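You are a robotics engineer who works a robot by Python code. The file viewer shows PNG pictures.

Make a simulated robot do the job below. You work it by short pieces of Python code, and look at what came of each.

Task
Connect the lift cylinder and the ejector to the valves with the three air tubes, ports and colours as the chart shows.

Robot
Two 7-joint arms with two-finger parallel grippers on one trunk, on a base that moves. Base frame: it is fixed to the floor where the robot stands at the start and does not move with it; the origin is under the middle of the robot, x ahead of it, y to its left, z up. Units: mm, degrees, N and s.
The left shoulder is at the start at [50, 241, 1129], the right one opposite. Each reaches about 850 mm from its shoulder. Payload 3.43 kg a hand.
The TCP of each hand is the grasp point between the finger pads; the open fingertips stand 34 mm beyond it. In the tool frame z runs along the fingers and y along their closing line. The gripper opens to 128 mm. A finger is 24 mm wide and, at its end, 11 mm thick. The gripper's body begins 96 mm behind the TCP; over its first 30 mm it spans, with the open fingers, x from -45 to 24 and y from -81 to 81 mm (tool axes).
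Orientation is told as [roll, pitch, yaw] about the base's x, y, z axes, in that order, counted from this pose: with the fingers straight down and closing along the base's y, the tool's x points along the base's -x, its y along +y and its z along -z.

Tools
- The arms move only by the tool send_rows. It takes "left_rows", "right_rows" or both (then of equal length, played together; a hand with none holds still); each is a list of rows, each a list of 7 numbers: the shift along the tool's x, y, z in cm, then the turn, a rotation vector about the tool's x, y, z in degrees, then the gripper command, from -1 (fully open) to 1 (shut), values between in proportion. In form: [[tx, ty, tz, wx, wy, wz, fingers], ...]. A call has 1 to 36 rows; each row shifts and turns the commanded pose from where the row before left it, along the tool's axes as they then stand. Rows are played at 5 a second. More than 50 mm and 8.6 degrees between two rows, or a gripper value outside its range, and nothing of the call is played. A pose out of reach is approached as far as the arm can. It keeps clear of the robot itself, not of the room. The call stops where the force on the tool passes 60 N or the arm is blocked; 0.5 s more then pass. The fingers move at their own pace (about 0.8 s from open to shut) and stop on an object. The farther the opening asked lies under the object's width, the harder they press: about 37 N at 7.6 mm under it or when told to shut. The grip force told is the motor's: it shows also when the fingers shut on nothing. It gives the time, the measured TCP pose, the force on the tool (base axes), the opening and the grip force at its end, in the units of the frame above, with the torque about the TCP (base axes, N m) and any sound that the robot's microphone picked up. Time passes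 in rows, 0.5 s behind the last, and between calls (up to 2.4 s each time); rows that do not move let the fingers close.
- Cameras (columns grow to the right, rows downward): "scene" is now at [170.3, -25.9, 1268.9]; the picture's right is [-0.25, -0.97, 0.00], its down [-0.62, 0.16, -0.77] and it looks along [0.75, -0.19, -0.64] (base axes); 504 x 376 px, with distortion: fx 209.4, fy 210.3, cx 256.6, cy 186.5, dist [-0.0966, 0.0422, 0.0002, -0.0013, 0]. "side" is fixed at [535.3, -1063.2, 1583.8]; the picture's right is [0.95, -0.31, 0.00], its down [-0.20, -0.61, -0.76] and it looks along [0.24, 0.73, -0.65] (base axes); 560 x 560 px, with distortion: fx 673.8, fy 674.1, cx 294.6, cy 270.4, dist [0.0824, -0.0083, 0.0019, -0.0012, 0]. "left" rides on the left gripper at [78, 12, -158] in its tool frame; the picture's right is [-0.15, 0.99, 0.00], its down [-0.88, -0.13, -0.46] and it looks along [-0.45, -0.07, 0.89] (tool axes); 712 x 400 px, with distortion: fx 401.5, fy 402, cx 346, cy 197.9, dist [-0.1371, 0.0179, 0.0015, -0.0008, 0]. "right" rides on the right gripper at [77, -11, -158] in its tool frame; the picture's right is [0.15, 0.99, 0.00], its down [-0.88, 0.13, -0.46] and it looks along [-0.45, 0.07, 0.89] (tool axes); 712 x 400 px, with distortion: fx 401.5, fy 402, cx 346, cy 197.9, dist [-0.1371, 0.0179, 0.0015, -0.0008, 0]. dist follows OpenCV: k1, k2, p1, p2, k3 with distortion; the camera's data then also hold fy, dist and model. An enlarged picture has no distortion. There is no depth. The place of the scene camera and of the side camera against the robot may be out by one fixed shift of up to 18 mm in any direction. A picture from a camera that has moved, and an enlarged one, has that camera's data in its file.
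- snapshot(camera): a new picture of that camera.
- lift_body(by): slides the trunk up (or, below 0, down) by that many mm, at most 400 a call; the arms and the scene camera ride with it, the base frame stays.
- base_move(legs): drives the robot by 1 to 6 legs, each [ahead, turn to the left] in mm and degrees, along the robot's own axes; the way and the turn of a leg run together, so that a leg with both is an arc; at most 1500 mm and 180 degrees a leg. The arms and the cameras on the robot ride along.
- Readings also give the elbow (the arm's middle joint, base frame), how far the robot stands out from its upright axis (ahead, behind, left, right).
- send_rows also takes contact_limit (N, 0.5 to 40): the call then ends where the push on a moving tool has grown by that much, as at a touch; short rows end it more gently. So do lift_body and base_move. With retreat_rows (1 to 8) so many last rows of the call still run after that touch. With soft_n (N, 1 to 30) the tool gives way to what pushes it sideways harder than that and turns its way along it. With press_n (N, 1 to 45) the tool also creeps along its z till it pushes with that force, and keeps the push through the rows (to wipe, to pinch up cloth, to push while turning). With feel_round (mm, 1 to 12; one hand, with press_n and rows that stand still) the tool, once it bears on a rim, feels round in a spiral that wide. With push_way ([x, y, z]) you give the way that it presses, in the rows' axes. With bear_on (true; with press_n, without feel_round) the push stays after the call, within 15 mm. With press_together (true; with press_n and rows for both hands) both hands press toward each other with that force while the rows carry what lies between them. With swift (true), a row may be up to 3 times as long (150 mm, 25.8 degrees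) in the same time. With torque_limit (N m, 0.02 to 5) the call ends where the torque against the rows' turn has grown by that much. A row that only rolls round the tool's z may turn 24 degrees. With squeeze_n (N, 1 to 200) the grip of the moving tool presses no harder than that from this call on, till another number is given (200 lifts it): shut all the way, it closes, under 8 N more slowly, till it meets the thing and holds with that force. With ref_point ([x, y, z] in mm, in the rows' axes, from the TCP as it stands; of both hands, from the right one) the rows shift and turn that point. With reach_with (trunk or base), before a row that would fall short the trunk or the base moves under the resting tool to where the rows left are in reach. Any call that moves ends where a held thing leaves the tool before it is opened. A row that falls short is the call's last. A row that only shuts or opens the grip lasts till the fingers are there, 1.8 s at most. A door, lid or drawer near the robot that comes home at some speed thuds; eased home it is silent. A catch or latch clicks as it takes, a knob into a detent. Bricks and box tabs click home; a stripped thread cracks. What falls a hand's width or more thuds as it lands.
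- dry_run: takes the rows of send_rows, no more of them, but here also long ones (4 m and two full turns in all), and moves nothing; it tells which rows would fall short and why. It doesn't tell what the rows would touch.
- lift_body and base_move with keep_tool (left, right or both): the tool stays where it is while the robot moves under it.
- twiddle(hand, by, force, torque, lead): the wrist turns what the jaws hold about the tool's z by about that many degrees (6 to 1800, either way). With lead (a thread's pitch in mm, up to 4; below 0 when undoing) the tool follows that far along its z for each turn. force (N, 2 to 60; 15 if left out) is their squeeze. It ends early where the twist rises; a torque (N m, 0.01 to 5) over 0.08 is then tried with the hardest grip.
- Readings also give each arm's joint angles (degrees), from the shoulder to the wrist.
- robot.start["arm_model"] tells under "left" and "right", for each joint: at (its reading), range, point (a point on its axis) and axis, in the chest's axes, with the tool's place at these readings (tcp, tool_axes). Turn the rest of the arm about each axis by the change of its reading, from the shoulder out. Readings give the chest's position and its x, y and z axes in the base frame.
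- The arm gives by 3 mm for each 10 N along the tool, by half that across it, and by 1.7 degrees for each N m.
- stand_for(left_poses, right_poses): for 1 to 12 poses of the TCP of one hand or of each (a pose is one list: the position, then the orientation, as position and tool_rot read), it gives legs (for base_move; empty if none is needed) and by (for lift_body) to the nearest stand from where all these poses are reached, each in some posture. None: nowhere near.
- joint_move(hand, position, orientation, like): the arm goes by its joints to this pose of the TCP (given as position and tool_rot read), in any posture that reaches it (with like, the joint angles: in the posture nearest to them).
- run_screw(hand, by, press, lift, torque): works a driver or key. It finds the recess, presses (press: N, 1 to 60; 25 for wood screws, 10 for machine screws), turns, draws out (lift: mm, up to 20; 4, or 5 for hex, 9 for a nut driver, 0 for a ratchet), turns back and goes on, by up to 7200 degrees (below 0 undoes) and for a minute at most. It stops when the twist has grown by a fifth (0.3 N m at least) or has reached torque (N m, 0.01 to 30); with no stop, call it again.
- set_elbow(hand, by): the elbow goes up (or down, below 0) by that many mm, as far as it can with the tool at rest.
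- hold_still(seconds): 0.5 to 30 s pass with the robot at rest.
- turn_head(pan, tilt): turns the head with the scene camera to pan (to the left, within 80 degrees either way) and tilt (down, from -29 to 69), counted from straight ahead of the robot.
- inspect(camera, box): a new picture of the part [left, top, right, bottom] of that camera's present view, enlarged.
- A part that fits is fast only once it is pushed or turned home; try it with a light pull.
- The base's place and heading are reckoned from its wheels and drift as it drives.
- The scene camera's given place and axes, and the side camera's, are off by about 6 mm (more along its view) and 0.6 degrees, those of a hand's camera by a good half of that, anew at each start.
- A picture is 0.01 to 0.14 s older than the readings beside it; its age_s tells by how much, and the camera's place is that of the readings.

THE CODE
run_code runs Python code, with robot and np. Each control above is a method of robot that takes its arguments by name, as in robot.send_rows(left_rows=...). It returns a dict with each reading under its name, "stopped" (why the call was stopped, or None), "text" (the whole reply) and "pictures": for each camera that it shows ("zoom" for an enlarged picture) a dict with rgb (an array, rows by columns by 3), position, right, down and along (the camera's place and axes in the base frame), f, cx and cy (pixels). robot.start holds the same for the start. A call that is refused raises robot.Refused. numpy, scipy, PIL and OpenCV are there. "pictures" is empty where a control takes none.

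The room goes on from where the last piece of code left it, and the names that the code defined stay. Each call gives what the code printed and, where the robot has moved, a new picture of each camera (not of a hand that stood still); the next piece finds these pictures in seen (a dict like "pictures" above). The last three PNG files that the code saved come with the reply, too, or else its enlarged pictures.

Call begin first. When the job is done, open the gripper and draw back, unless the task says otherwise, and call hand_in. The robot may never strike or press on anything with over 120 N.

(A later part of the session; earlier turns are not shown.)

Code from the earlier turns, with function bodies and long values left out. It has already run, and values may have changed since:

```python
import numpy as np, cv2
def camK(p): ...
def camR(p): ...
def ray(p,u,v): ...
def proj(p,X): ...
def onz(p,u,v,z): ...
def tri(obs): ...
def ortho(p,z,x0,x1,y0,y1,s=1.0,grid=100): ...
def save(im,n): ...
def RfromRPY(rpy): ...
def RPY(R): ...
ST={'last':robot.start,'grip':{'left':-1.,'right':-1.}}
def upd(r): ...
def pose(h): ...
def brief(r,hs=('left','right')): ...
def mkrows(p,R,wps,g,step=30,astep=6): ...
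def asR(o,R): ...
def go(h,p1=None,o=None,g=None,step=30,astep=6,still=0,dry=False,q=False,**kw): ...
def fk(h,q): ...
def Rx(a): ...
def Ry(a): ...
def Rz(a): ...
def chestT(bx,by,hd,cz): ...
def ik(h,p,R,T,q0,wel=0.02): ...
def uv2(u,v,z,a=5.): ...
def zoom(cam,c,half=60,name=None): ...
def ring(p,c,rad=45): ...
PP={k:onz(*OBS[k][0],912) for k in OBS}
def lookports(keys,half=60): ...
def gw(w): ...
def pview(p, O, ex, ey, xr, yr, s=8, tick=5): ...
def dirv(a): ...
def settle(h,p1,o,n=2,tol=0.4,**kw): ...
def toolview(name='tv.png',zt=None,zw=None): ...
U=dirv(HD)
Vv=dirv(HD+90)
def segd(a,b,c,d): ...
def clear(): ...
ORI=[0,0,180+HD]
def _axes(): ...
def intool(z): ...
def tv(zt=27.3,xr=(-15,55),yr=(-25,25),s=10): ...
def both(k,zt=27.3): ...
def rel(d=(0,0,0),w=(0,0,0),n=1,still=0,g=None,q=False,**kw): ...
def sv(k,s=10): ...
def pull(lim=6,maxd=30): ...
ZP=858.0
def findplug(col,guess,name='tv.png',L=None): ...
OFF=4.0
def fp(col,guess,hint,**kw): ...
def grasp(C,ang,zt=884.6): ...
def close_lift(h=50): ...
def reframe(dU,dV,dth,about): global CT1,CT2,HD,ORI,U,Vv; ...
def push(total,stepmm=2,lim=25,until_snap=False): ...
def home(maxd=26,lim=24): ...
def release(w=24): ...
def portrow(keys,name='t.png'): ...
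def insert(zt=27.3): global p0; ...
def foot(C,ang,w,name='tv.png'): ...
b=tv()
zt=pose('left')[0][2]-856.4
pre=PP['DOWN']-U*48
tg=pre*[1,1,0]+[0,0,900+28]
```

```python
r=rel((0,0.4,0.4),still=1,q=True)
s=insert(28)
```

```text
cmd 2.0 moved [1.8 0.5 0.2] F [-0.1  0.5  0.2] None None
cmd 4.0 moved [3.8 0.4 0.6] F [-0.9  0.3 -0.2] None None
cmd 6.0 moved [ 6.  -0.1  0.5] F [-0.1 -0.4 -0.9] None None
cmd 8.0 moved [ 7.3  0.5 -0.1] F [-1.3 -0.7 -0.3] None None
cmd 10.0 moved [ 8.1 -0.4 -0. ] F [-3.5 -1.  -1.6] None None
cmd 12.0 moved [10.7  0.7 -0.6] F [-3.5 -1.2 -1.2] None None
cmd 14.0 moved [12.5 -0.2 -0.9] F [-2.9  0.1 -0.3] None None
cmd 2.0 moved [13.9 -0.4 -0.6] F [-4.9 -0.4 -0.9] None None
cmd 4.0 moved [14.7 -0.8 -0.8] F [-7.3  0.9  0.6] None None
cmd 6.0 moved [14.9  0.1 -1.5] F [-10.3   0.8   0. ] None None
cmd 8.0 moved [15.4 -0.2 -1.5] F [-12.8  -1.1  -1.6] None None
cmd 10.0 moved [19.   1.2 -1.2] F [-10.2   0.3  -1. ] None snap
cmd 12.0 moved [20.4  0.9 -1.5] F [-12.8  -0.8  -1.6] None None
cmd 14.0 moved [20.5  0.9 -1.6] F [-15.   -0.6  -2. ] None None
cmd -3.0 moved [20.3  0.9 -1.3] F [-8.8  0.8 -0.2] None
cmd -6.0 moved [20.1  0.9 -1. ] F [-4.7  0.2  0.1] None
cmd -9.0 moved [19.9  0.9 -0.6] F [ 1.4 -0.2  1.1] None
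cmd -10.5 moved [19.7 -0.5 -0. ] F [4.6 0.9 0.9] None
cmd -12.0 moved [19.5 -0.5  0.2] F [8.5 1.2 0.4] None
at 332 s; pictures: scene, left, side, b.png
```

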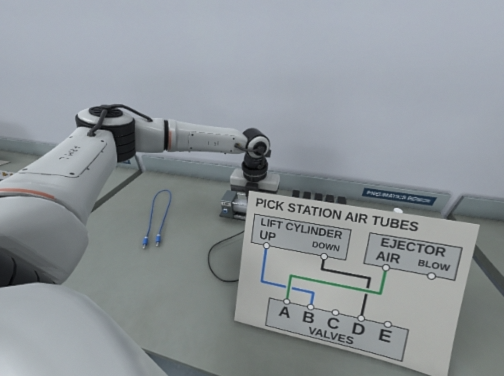

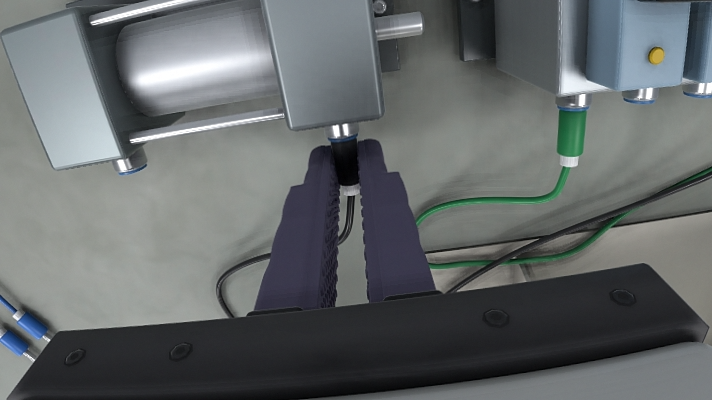

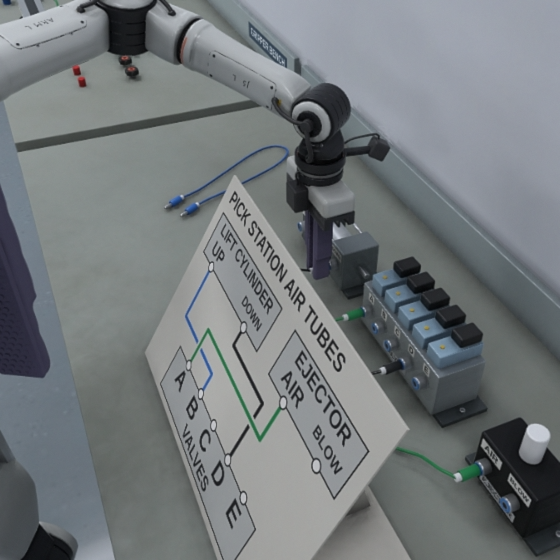

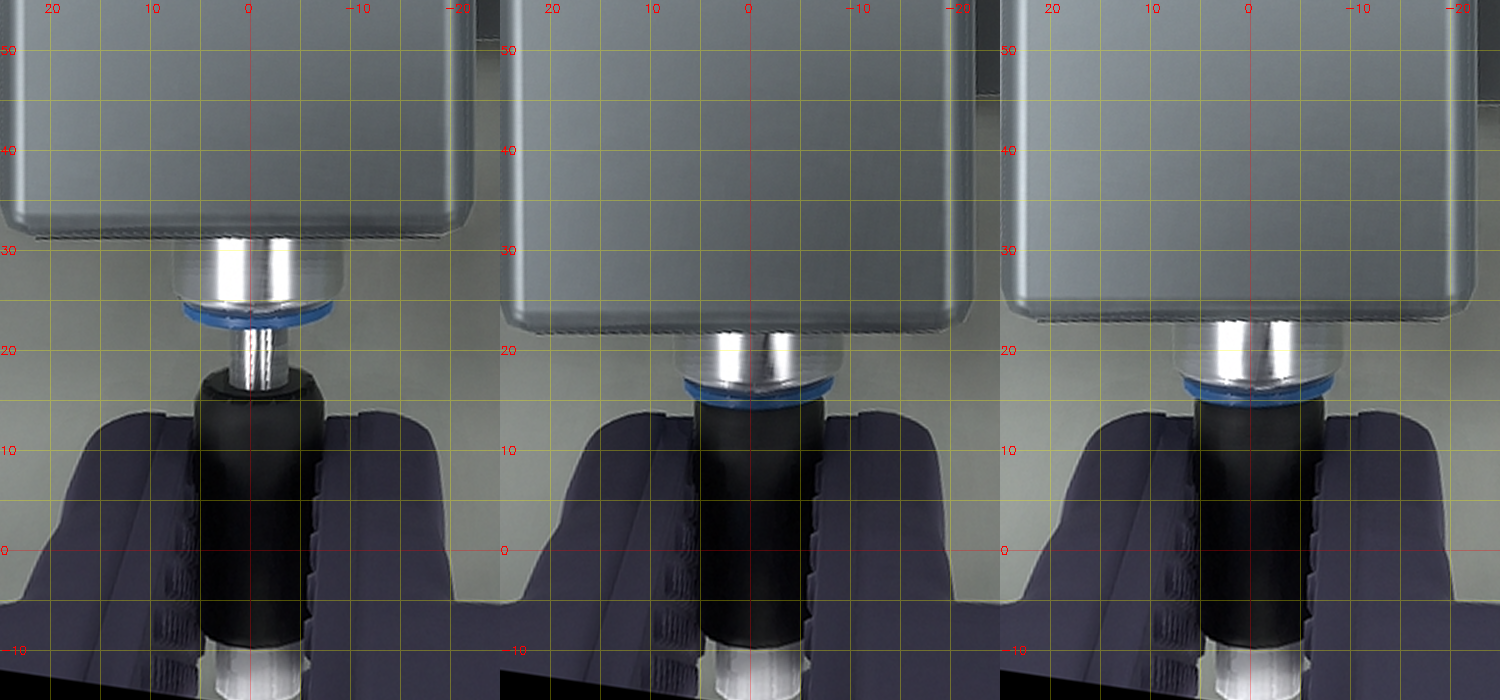

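```python
release(24)
r=go('left',[760,-160,1020],[0,0,140],step=25,q=True)
r=go('left',[690,-10,975],[0,0,40],step=20,g=gw(34),still=1)
L=seen['left'] if False else robot.snapshot(camera='left')['pictures']['left']
```

```text
t 334.1 stopped: None base [209.6, -480.5, -25.2] chest z 1230.0
  left [830.6, -301.2, 926.1] [-0.2, -0.1, -173.7] F [0.1, -1.0, -1.0] T [0.01, -0.04, -0.02] w 24.0 0.1 q [96.3, 62.6, -111.0, 84.4, -85.7, 75.1, 52.1] el [612.3, -106.5, 1238.0]
t 337.9 stopped: None base [209.6, -480.5, -25.2] chest z 1230.0
  left [827.0, -302.3, 1011.1] [-0.2, -0.1, -173.1] F [-0.4, 0.3, -0.2] T [-0.02, 0.05, 0.0] w 24.0 0.0 q [104.2, 64.3, -106.5, 86.5, -83.8, 87.0, 53.1] el [605.7, -101.6, 1260.7]
forearm axis to chart 178, tool axis to chart 129
t 344.0 stopped: None base [209.6, -480.5, -25.2] chest z 1232.6
  left [690.9, -10.7, 976.4] [0.0, 0.1, 40.1] F [-1.2, 0.4, 0.2] T [-0.02, -0.05, 0.0] w 34.4 0.1 q [106.0, 112.9, -102.8, 97.6, -95.8, 92.8, -129.6] el [389.8, 26.6, 1199.3]
at 344 s; pictures: scene, left, side
```

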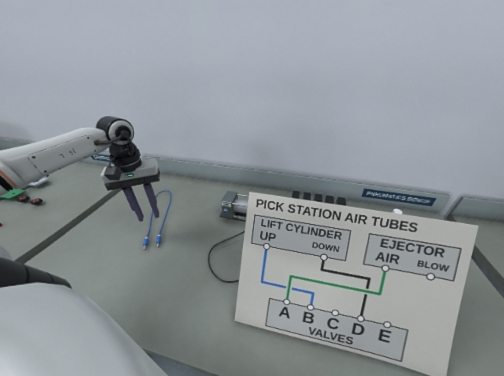

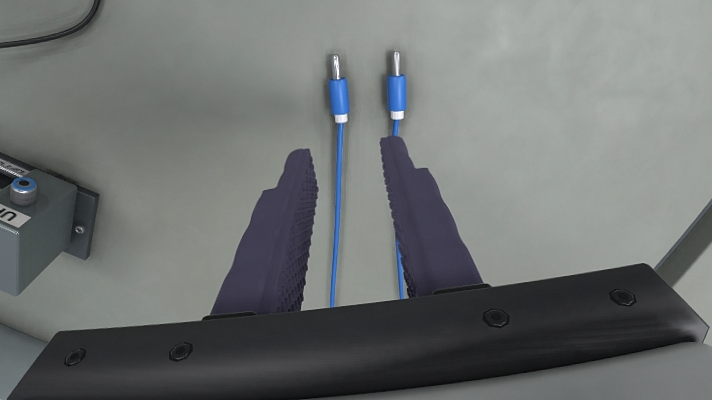

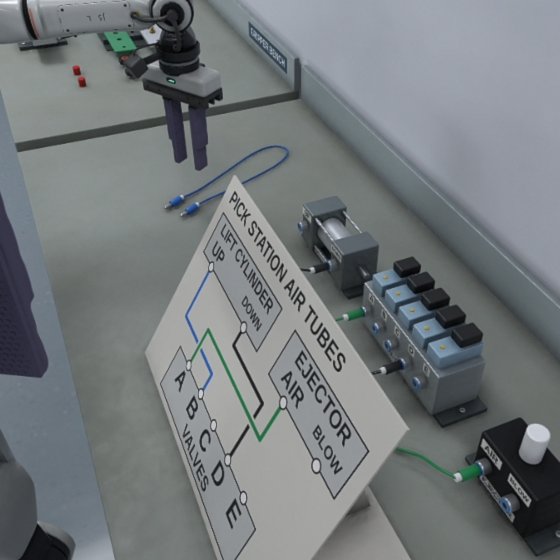

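```python
C,ang=fp('blue',onz(seen['left'],339,96,ZP),220,name='tv0.png')
tg=C-dirv(ang)*OFF;tg[2]=918
r=go('left',tg,[0,0,ang+180],g=gw(26),step=12,still=2)
C,ang=fp('blue',C,220)
a=grasp(C,ang);save(a,'b.png')
```

```text
blue centre [681.7 -21.9 858. ] dir -143.2 len 25.3 wid 12.8
t 345.5 stopped: None base [209.6, -480.5, -25.2] chest z 1232.6
  left [685.9, -19.0, 918.3] [0.3, -0.1, 36.9] F [0.0, 0.4, 1.2] T [-0.02, 0.02, 0.03] w 26.4 0.1 q [104.8, 112.9, -112.7, 98.7, -97.3, 82.0, -130.7] el [391.2, 22.3, 1202.4]
blue centre [680.9 -21.8 858. ] dir -143.3 len 25.6 wid 12.8
t 348.1 stopped: None base [209.6, -480.5, -25.2] chest z 1232.6
  left [683.5, -21.8, 884.1] [0.3, -0.1, 37.0] F [-0.2, -0.2, 0.9] T [-0.01, -0.02, 0.0] w 26.4 0.0 q [105.2, 111.7, -119.3, 97.1, -97.8, 75.8, -130.2] el [393.9, 23.8, 1196.7]
at 348 s; pictures: scene, left, side, tv0.png, tv.png, b.png
```

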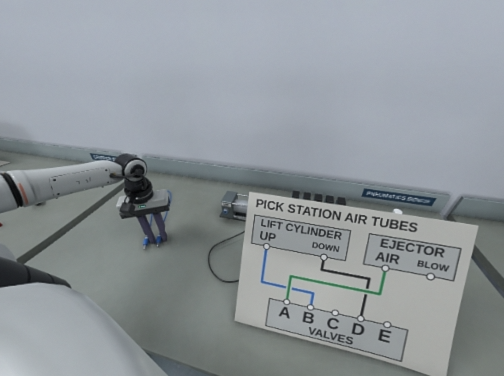

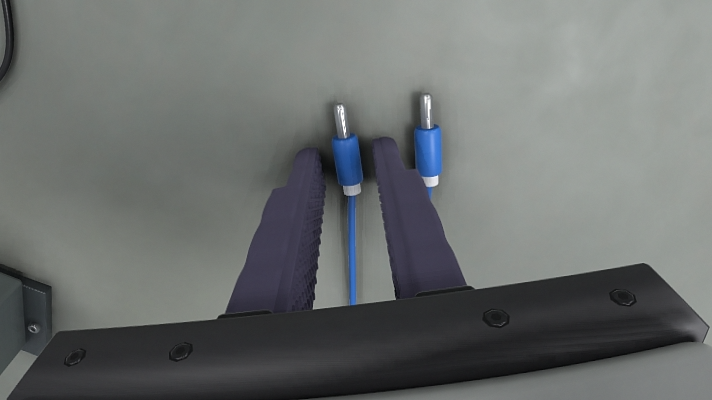

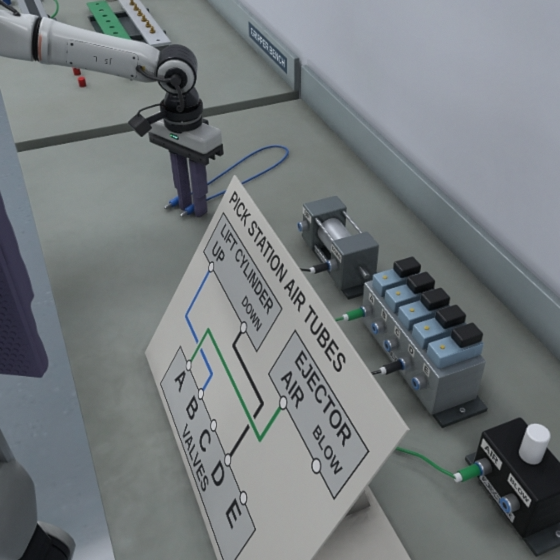

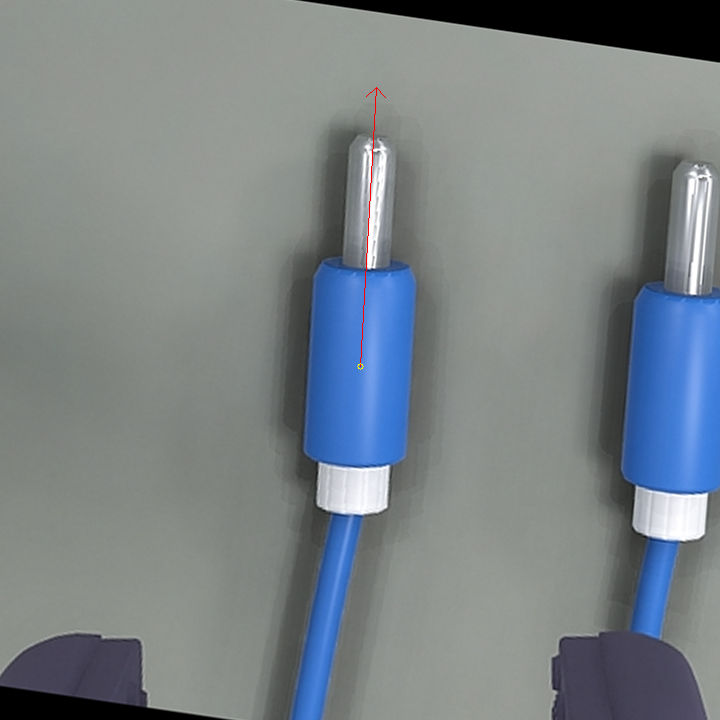

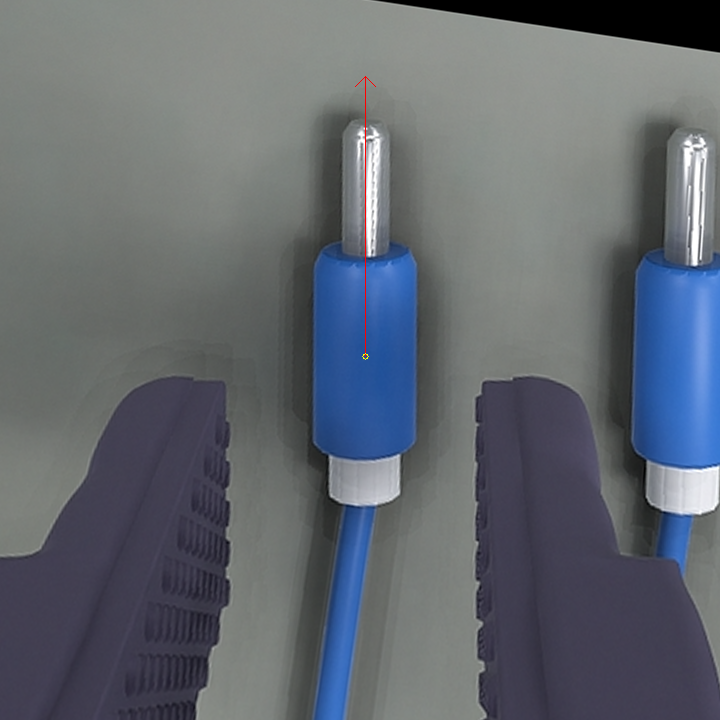

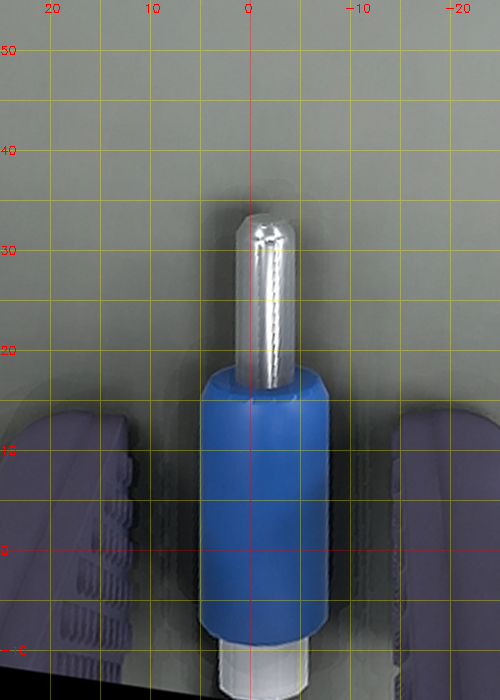

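```python
b,c,zt=close_lift(50);save(np.hstack([b,c]),'b0.png')
r=go('left',[700,-120,950],[0,0,100],step=10,astep=5,q=True)
pre=PP['UP']-U*48;pre[2]=950
r=go('left',pre-U*25,ORI,step=10,astep=5);clear()
```

```text
t 349.7 stopped: None base [209.6, -480.5, -25.2] chest z 1232.6
  left [683.5, -21.8, 884.1] [0.3, -0.1, 37.0] F [-1.2, -0.1, 1.0] T [0.02, -0.01, 0.04] w 11.4 37.5 q [105.2, 111.7, -119.3, 97.1, -97.8, 75.8, -130.2] el [393.9, 23.8, 1196.7]
t 351.0 stopped: None base [209.6, -480.5, -25.2] chest z 1232.6
  left [685.1, -20.7, 934.1] [0.3, -0.2, 37.0] F [-0.1, -0.7, -0.8] T [-0.02, -0.02, -0.01] w 11.4 36.9 q [105.8, 113.6, -110.3, 99.7, -97.4, 85.4, -130.5] el [389.4, 26.4, 1194.2]
zt 27.700000000000045
t 357.9 stopped: None base [209.6, -480.5, -25.2] chest z 1232.6
  left [761.7, -200.3, 950.8] [0.1, -0.1, -173.1] F [0.8, 0.0, -0.4] T [0.01, -0.01, 0.02] w 11.4 36.9 q [100.7, 85.8, -109.5, 101.6, -90.9, 81.2, 47.6] el [525.1, -18.4, 1232.7]
forearm axis to chart 171, tool axis to chart 153
at 358 s; pictures: scene, left, side, b0.png
```

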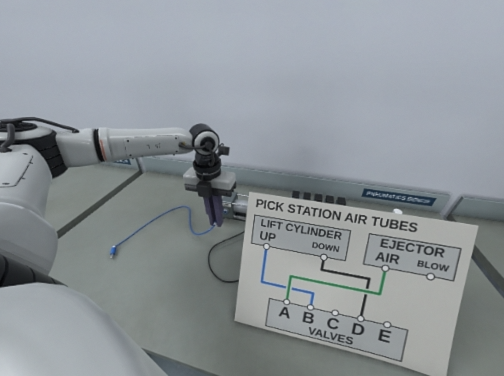

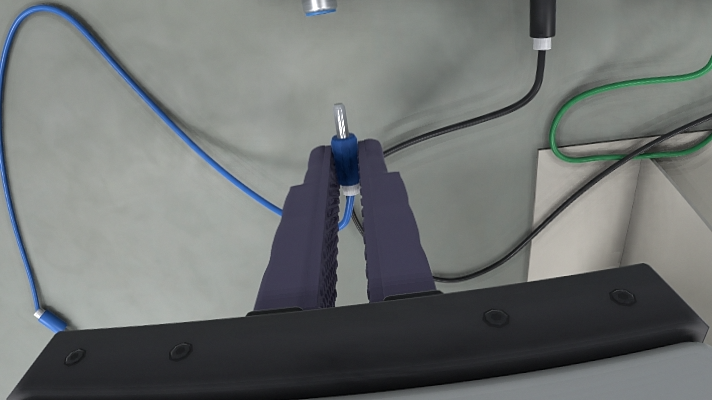

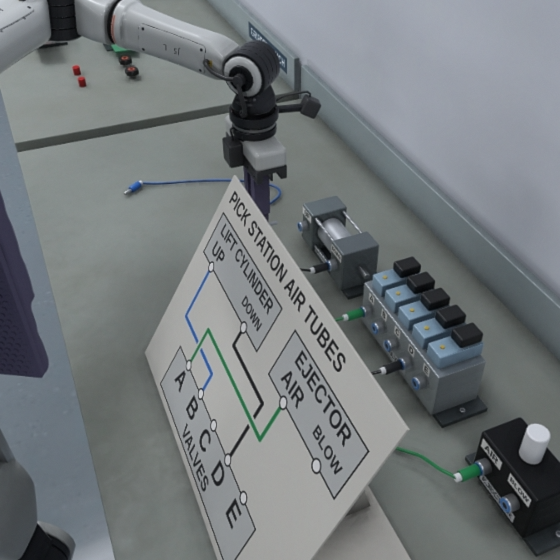

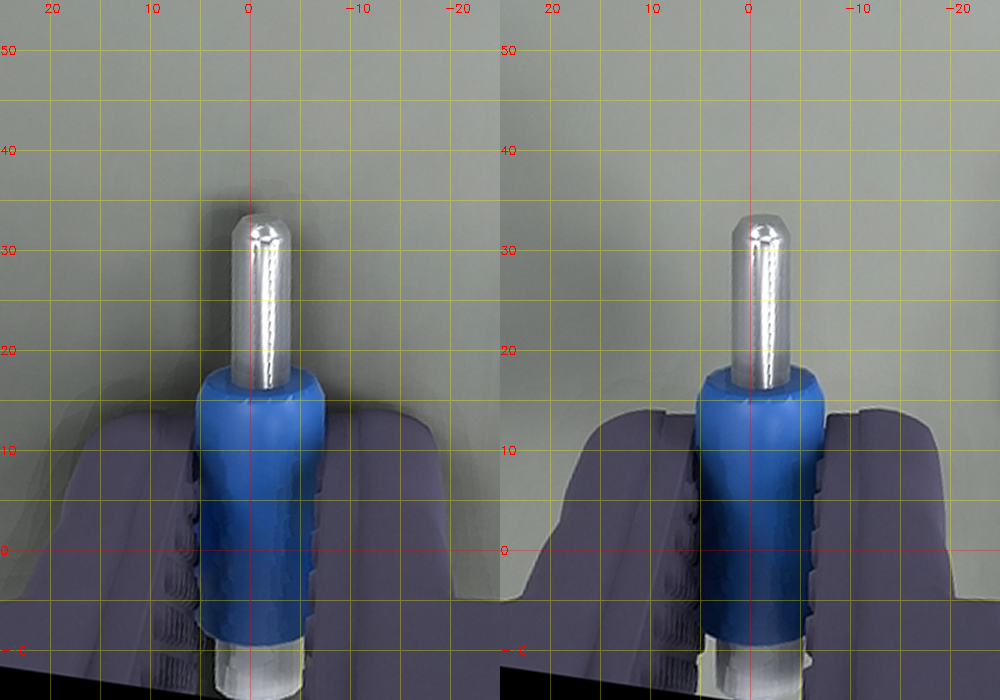

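```python
tg=pre*[1,1,0]+[0,0,899.7+27.7]+Vv*2.5
r=go('left',tg,ORI,step=8,contact_limit=5,still=2);clear()
both('UP',27.7)
```

```text
t 359.9 stopped: None base [209.6, -480.5, -25.2] chest z 1232.6
  left [787.5, -196.8, 926.4] [0.1, 0.1, -173.8] F [0.2, -0.3, 0.4] T [-0.01, 0.0, -0.03] w 11.4 37.5 q [97.2, 81.6, -110.7, 94.2, -90.0, 76.3, 43.8] el [541.7, -33.2, 1231.7]
forearm axis to chart 175, tool axis to chart 167
at 360 s; pictures: scene, left, side, b.png
```

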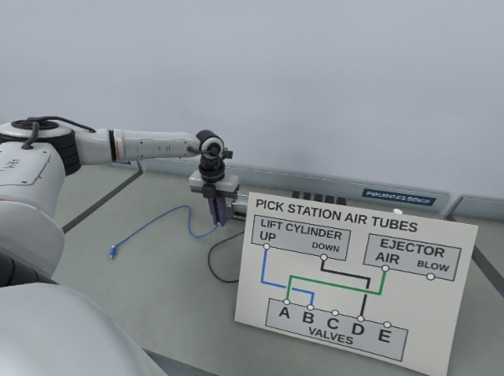

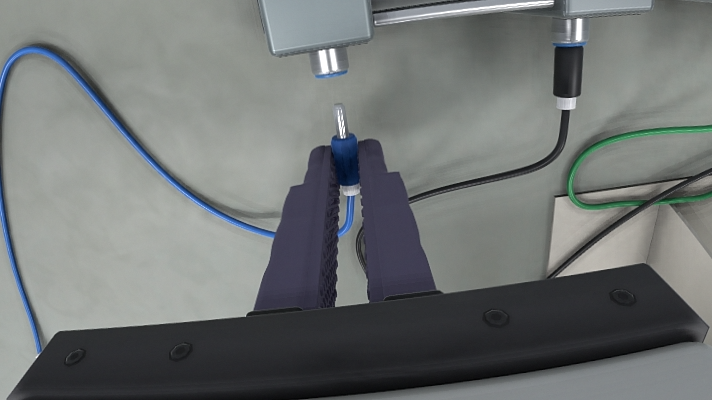

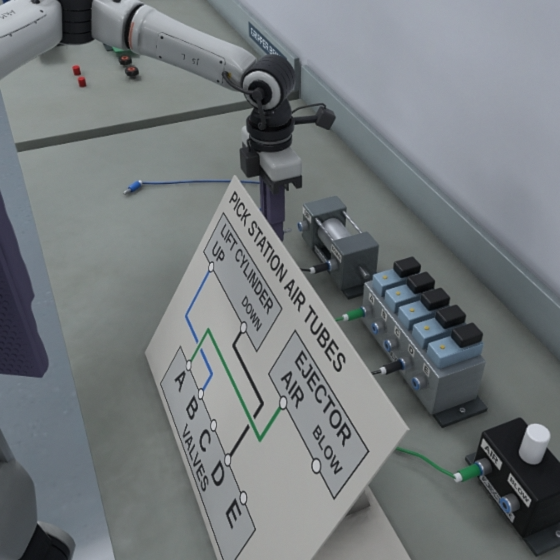

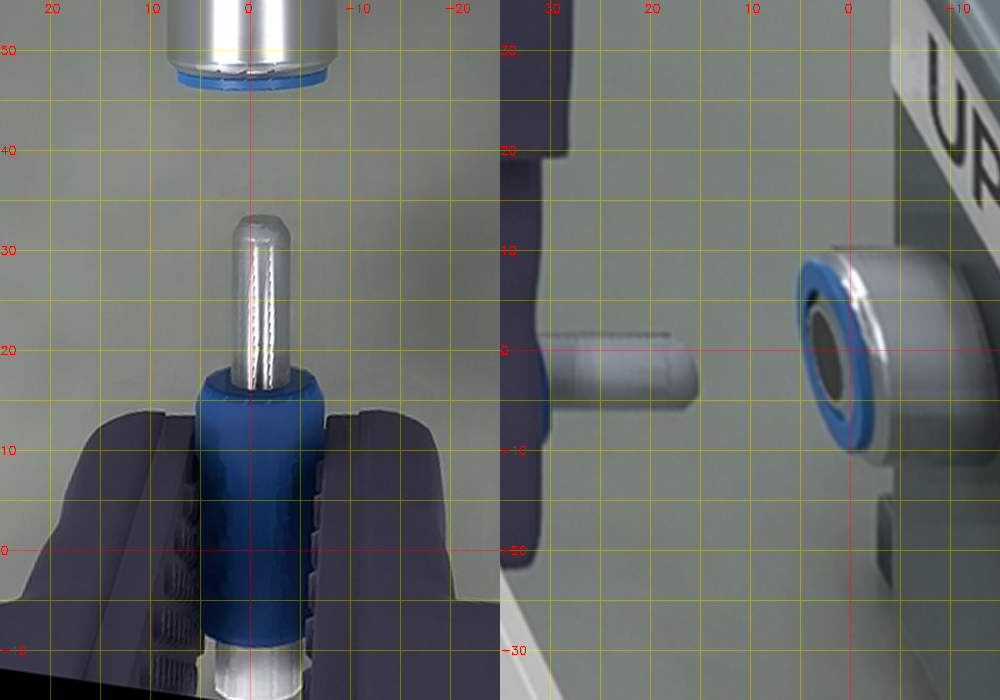

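```python
r=rel((9.5,-0.8,-0.7),n=4,still=2,contact_limit=5)
both('UP',27.7)
```

```text
t 361.2 stopped: None base [209.6, -480.5, -25.2] chest z 1232.6
  left [797.0, -193.0, 927.8] [0.1, 0.1, -173.8] F [-0.8, 0.2, -0.2] T [0.01, 0.01, 0.03] w 11.4 37.2 q [97.0, 80.5, -110.4, 91.7, -89.3, 76.3, 42.3] el [548.7, -35.6, 1236.5]
at 361 s; pictures: scene, left, side, b.png
```

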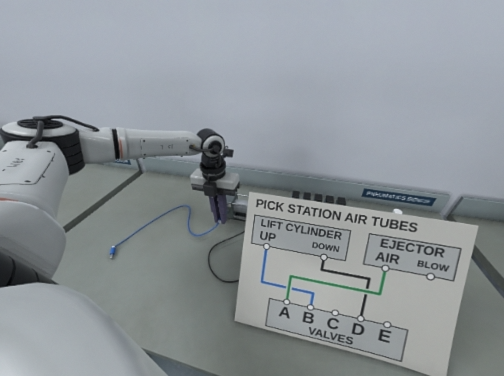

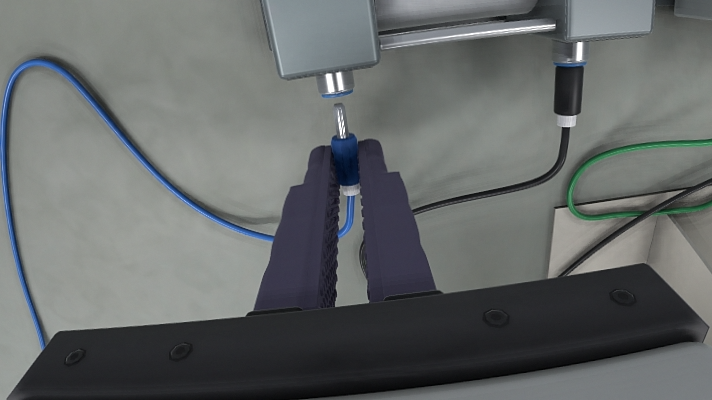

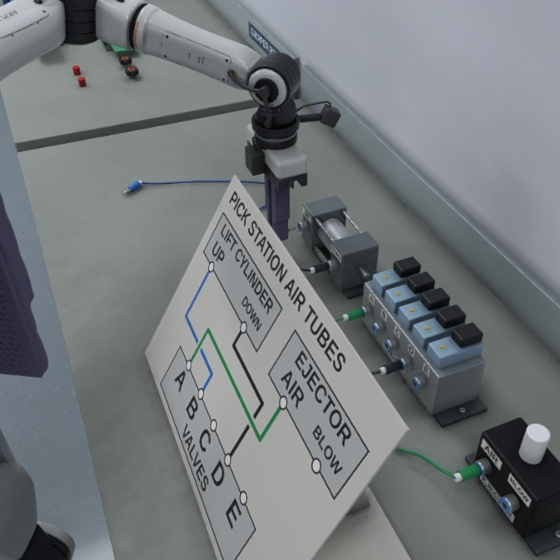

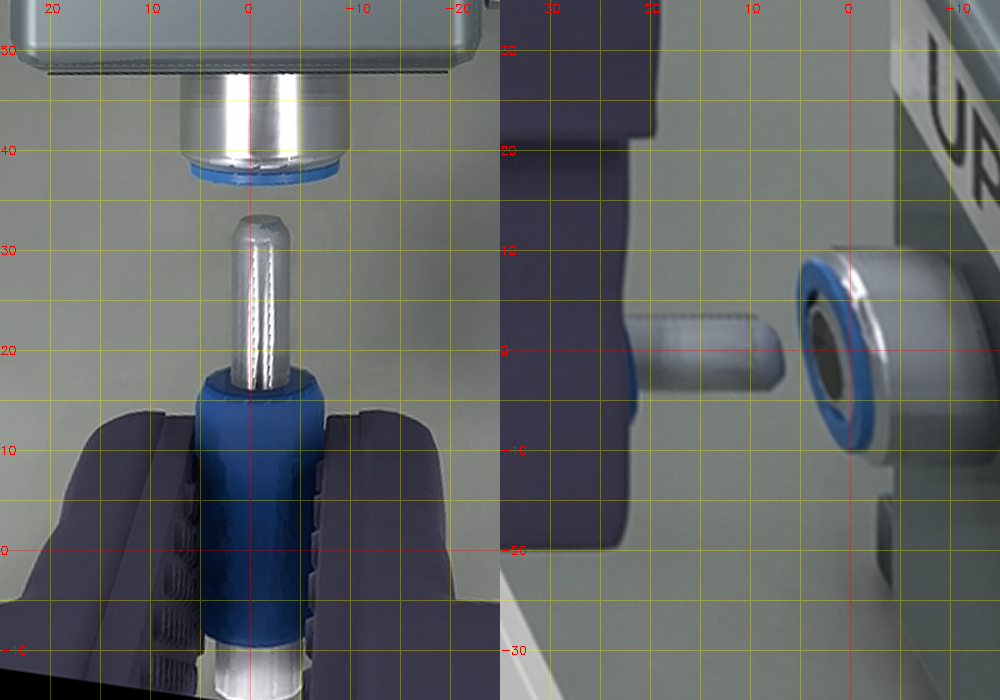

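```python
r=rel((1,0.3,0),still=1,q=True)
s=insert(27.7)
```

```text
cmd 2.0 moved [ 2.7  1.4 -0.5] F [-0.6  0.5 -0.4] None None
cmd 4.0 moved [4.7 0.7 0.2] F [ 0.1  0.  -0.6] None None
cmd 6.0 moved [ 7.4  0.7 -1. ] F [0.3 0.  0.2] None None
cmd 8.0 moved [ 7.2  2.  -0.1] F [-1.2  1.6  0.7] None None
cmd 10.0 moved [7.8 0.2 0.4] F [-4.   0.9 -0.4] None None
cmd 12.0 moved [10.2  1.5  0.5] F [-5.1  1.8  0.5] None None
cmd 14.0 moved [13.7  1.3 -0.7] F [-2.9  0.5  0.5] None None
cmd 2.0 moved [13.4  0.7  0.3] F [-3.9  1.3 -0.7] None None
cmd 4.0 moved [14.6  0.3  0.3] F [-7.6  0.7 -1. ] None None
cmd 6.0 moved [15.6  1.1 -0.9] F [-9.3  0.6 -0.8] None None
cmd 8.0 moved [17.5  0.4 -1.5] F [-12.4   2.2  -1.8] None None
cmd 10.0 moved [20.5  0.1 -1.3] F [-10.2   1.4  -0.1] None snap
cmd 12.0 moved [20.8  0.4 -0.4] F [-11.6   1.4  -0.9] None None
cmd 14.0 moved [21.   0.3 -0.6] F [-15.8   3.4  -1.3] None None
cmd -3.0 moved [20.8  0.4 -0.4] F [-9.5 -0.2 -0.6] None
cmd -6.0 moved [20.7  0.4 -0. ] F [-6.1  1.9  0.2] None
cmd -9.0 moved [20.5  0.5  0.4] F [ 0.5 -1.   1.5] None
cmd -10.5 moved [20.3  0.5  0.5] F [3.7 0.5 1.4] None
cmd -12.0 moved [20.2  2.1 -0.8] F [5.3 0.7 0.7] None
cmd -13.5 moved [19.9  2.1 -0.5] F [10.2  1.1  1.6] None
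at 378 s; pictures: scene, left, side, b.png
```

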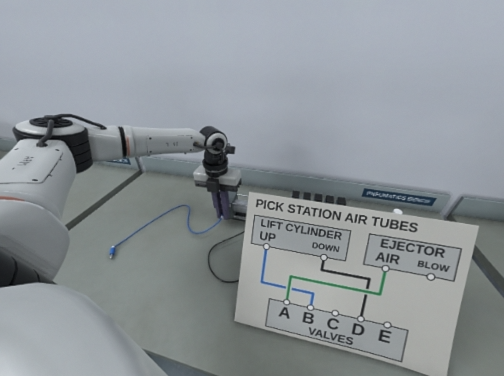

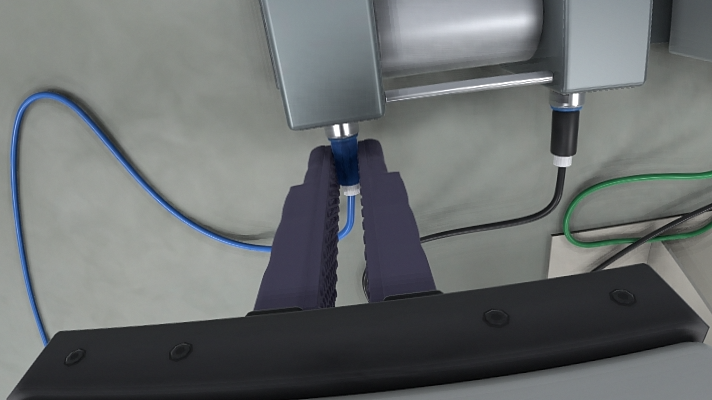

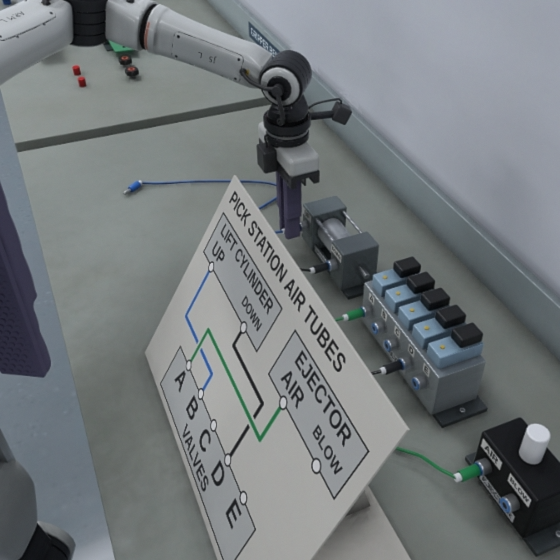

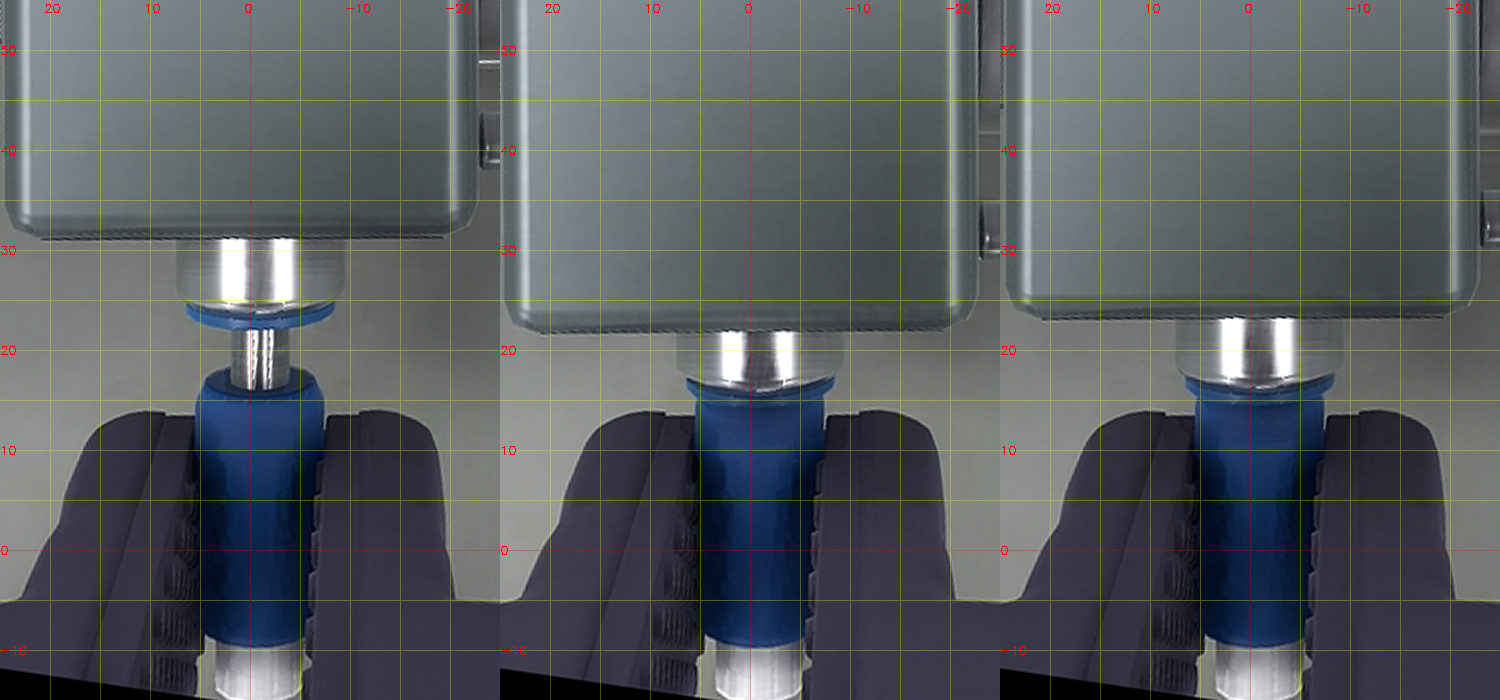

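```python
release(24)
g0=onz(seen['side'],133,187,862);g1=onz(seen['scene'],113,250,858);print(g0,g1)
r=go('left',[700,-60,1020],[0,0,120],step=25,q=True)
r=go('left',[g1[0]+10,g1[1],980],[0,0,40],step=20,g=gw(34),still=1)
```

```text
t 379.8 stopped: None base [209.6, -480.5, -25.2] chest z 1232.4
  left [817.4, -192.7, 928.8] [0.1, 0.1, -173.7] F [0.4, -0.4, 0.3] T [0.0, -0.02, 0.02] w 23.8 0.0 q [95.6, 77.2, -109.4, 85.7, -87.7, 76.2, 39.3] el [561.0, -51.3, 1235.0]
t 383.4 stopped: None base [209.6, -480.5, -25.2] chest z 1232.4
  left [814.5, -190.5, 1009.7] [0.1, 0.2, -173.7] F [-0.1, 0.1, 0.0] T [0.02, -0.01, 0.02] w 23.8 0.1 q [102.8, 79.4, -102.8, 88.0, -87.7, 89.8, 39.7] el [552.6, -40.8, 1242.9]
forearm axis to chart 229, tool axis to chart 187
[585.01  84.02 862.  ] [598.03  85.53 858.  ]
t 389.5 stopped: None base [209.6, -480.5, -25.2] chest z 1231.8
  left [607.9, 85.1, 979.8] [0.2, 0.0, 39.7] F [0.3, 0.0, 0.5] T [-0.02, -0.05, -0.02] w 33.9 0.0 q [103.5, 127.3, -95.8, 94.1, -97.9, 95.6, -148.2] el [315.1, 19.8, 1190.2]
at 389 s; pictures: scene, left, side
```

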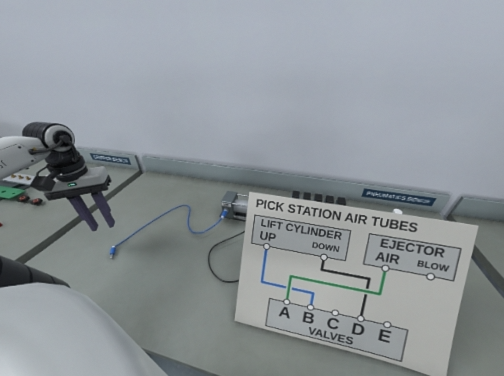

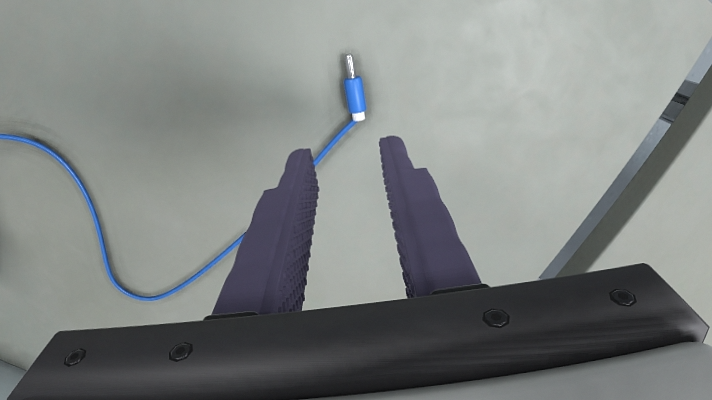

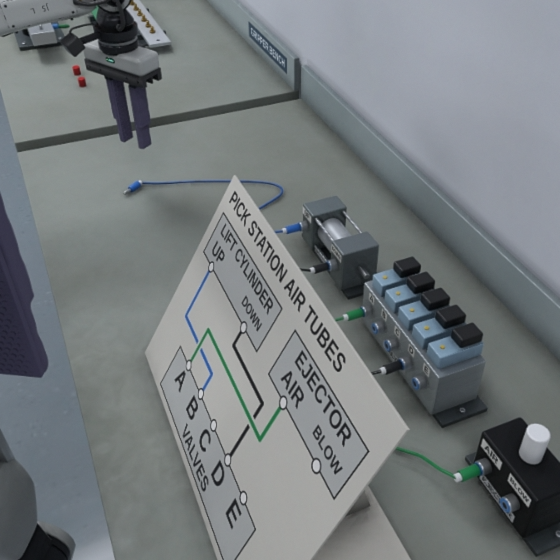

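```python
C,ang=fp('blue',onz(seen['left'],355,95,ZP),220,name='tv0.png')
tg=C-dirv(ang)*OFF;tg[2]=918
r=go('left',tg,[0,0,ang+180],g=gw(26),step=12,still=2)
C,ang=fp('blue',C,220,name='tv0.png')
a=grasp(C,ang);save(a,'b.png')
```

```text
blue centre [591.2  81.1 858. ] dir -138.9 len 25.3 wid 12.9
t 391.1 stopped: None base [209.6, -480.5, -25.2] chest z 1231.8
  left [592.2, 82.6, 917.9] [-0.2, 0.2, 41.3] F [0.0, -0.3, 0.5] T [-0.02, 0.01, 0.02] w 25.5 0.1 q [106.7, 130.5, -106.6, 94.5, -100.7, 87.2, -147.8] el [300.6, 16.9, 1172.8]
blue centre [590.6  81.5 858. ] dir -138.4 len 25.8 wid 12.8
t 394.2 stopped: None base [209.6, -480.5, -25.2] chest z 1231.3
  left [593.1, 83.8, 884.5] [-0.1, -0.1, 41.5] F [-1.1, -0.2, 0.5] T [0.01, 0.01, -0.03] w 25.5 0.0 q [108.4, 130.4, -112.7, 92.8, -102.3, 82.1, -147.9] el [301.0, 15.2, 1166.2]
at 394 s; pictures: scene, left, side, tv0.png, b.png
```

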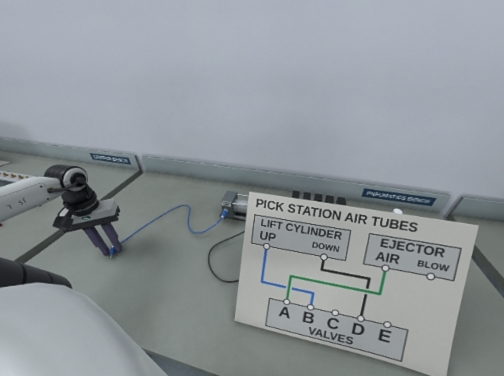

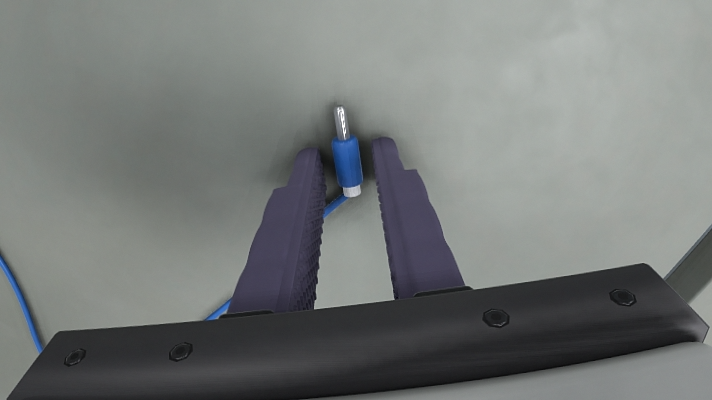

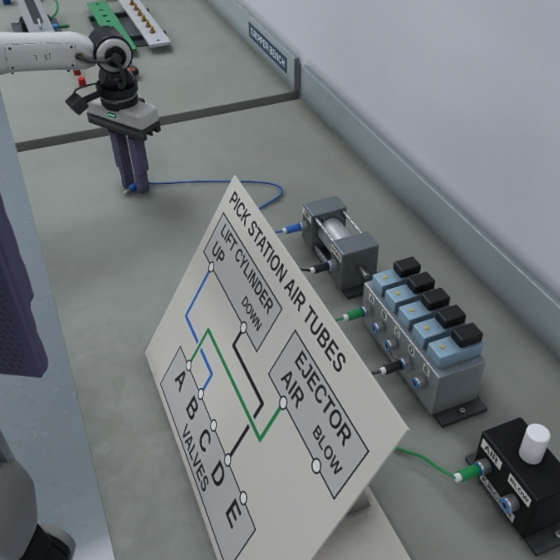

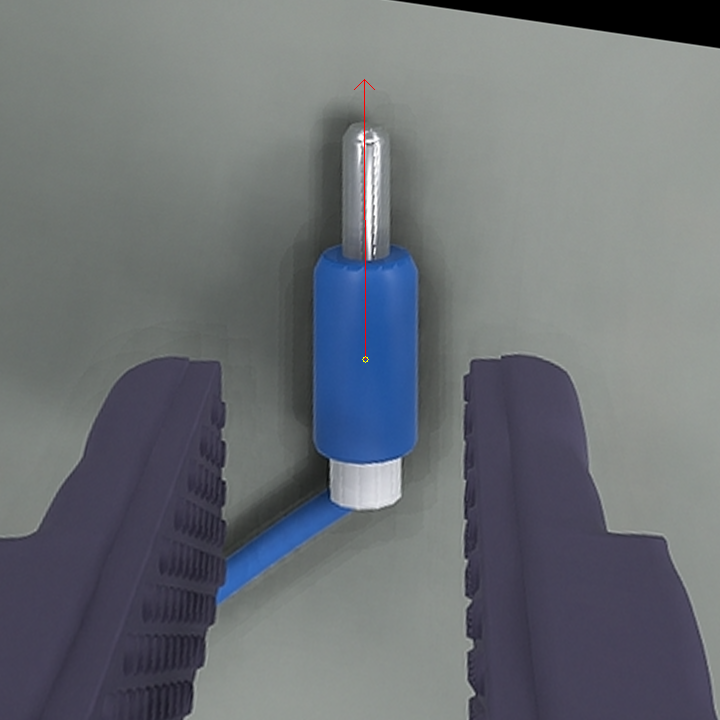

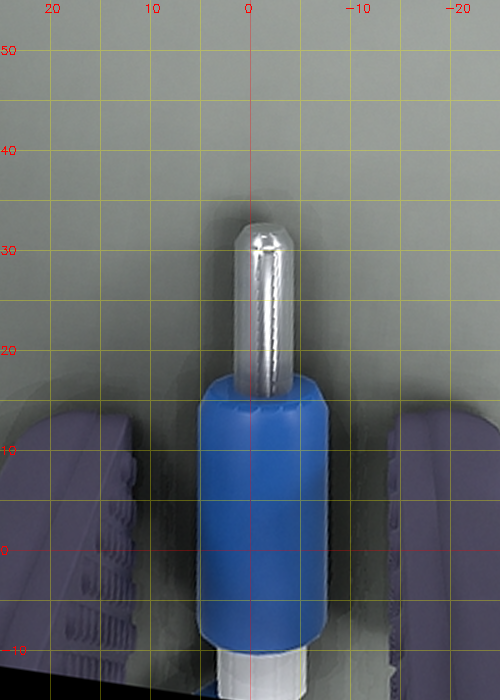

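```python
r=rel((-0.9,0,0),still=1,q=True)
b,c,zt=close_lift(60);save(np.hstack([b,c]),'b0.png')
r=go('left',[640,-100,990],[0,0,100],step=15,astep=5,q=True)
r=go('left',[740,-200,1005],[0,0,170],step=15,astep=5)
tg=PP['DOWN']-U*55;tg[2]=1005
r=go('left',tg,ORI,step=12,astep=5);clear()
```

```text
t 396.3 stopped: None base [209.6, -480.5, -25.2] chest z 1231.3
  left [594.9, 84.3, 884.8] [-0.1, 0.0, 41.5] F [-0.2, 0.0, 1.1] T [0.01, -0.01, -0.01] w 11.8 36.8 q [108.4, 130.2, -112.8, 92.6, -102.2, 82.1, -147.9] el [302.5, 19.1, 1162.6]
t 397.6 stopped: None base [209.6, -480.5, -25.2] chest z 1231.9
  left [593.9, 83.4, 946.2] [-0.1, 0.0, 41.5] F [1.4, -0.2, -0.6] T [-0.01, 0.01, 0.02] w 11.8 37.0 q [105.5, 130.5, -101.5, 95.7, -99.8, 91.3, -147.4] el [297.7, 16.6, 1178.7]
zt 28.399999999999977
t 404.3 stopped: None base [209.6, -480.5, -25.2] chest z 1229.1
  left [741.2, -200.8, 1006.4] [0.0, -0.1, 170.3] F [0.1, -0.4, -0.6] T [-0.03, -0.02, 0.01] w 11.8 37.4 q [107.2, 89.4, -104.8, 107.4, -89.0, 92.4, 33.4] el [506.7, -13.9, 1232.1]
t 407.4 stopped: None base [209.6, -480.5, -25.2] chest z 1229.1
  left [790.9, -307.8, 1005.4] [0.0, -0.1, -173.7] F [-0.2, 0.0, 0.1] T [0.0, -0.02, -0.03] w 11.8 37.1 q [102.4, 68.5, -103.5, 96.4, -85.6, 87.6, 58.7] el [593.5, -82.8, 1253.8]
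forearm axis to chart 158, tool axis to chart 94
at 407 s; pictures: scene, left, side, b0.png
```

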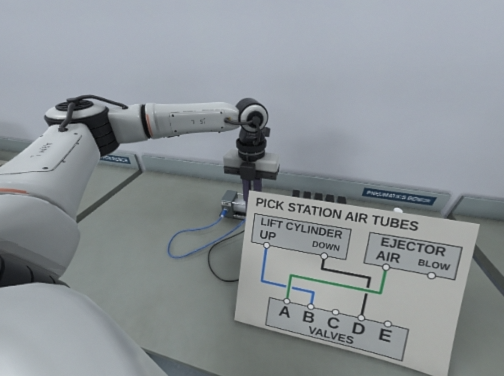

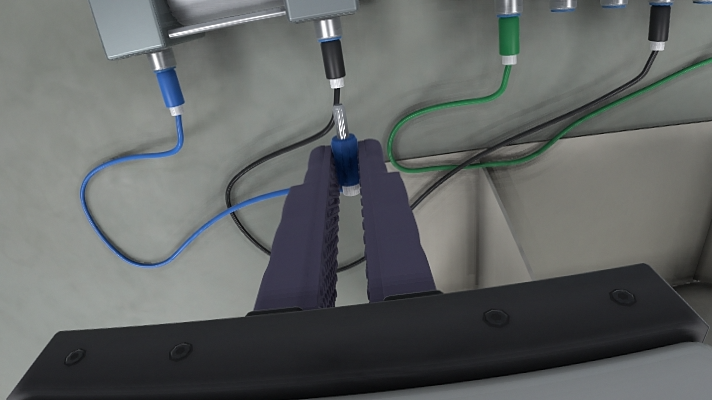

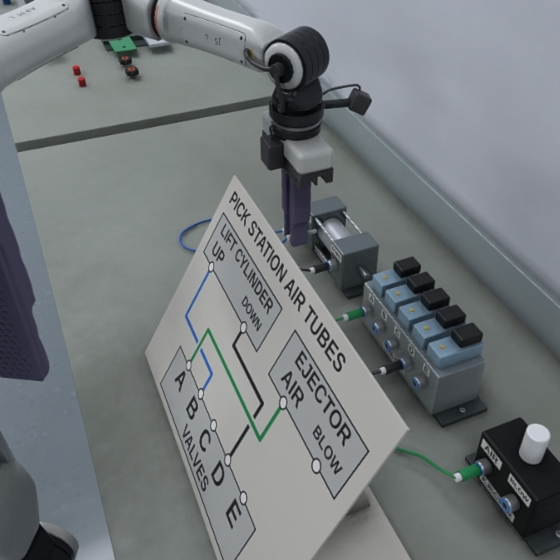

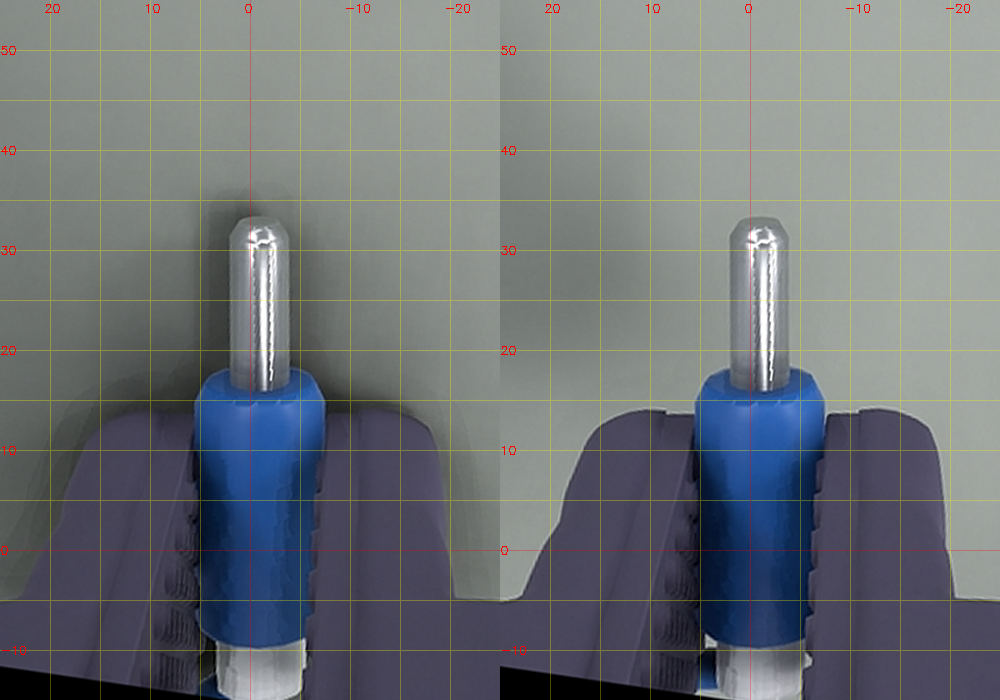

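```python
r=upd(robot.set_elbow(hand='left',by=1285-ST['last']['left_elbow'][2]))
pre=PP['B']-U*48+Vv*1.5;pre[2]=990
r=go('left',pre,ORI,step=12,contact_limit=5);clear()
tg=pre*[1,1,0]+[0,0,899.8+28.2]
r=go('left',tg,ORI,step=8,contact_limit=4,still=2);clear()
both('B',28.2)
```

```text
t 415.0 stopped: None base [209.6, -480.5, -25.2] chest z 1228.6
  left [816.2, -453.1, 989.8] [-0.2, -0.3, -173.3] F [-0.5, 0.8, 0.3] T [0.01, 0.0, 0.02] w 11.8 37.2 q [108.5, 40.4, -120.2, 80.5, -72.5, 75.3, 65.8] el [648.3, -212.4, 1298.4]
forearm axis to chart 148, tool axis to chart 100
t 418.0 stopped: None base [209.6, -480.5, -25.2] chest z 1228.6
  left [814.2, -453.2, 928.0] [0.3, 0.5, -173.2] F [-0.2, 0.7, 0.4] T [0.0, 0.02, 0.0] w 11.8 37.1 q [102.0, 40.0, -121.5, 80.4, -76.4, 68.1, 67.1] el [657.3, -216.9, 1269.6]
forearm axis to chart 101, tool axis to chart 95
at 418 s; pictures: scene, left, side, b.png
```

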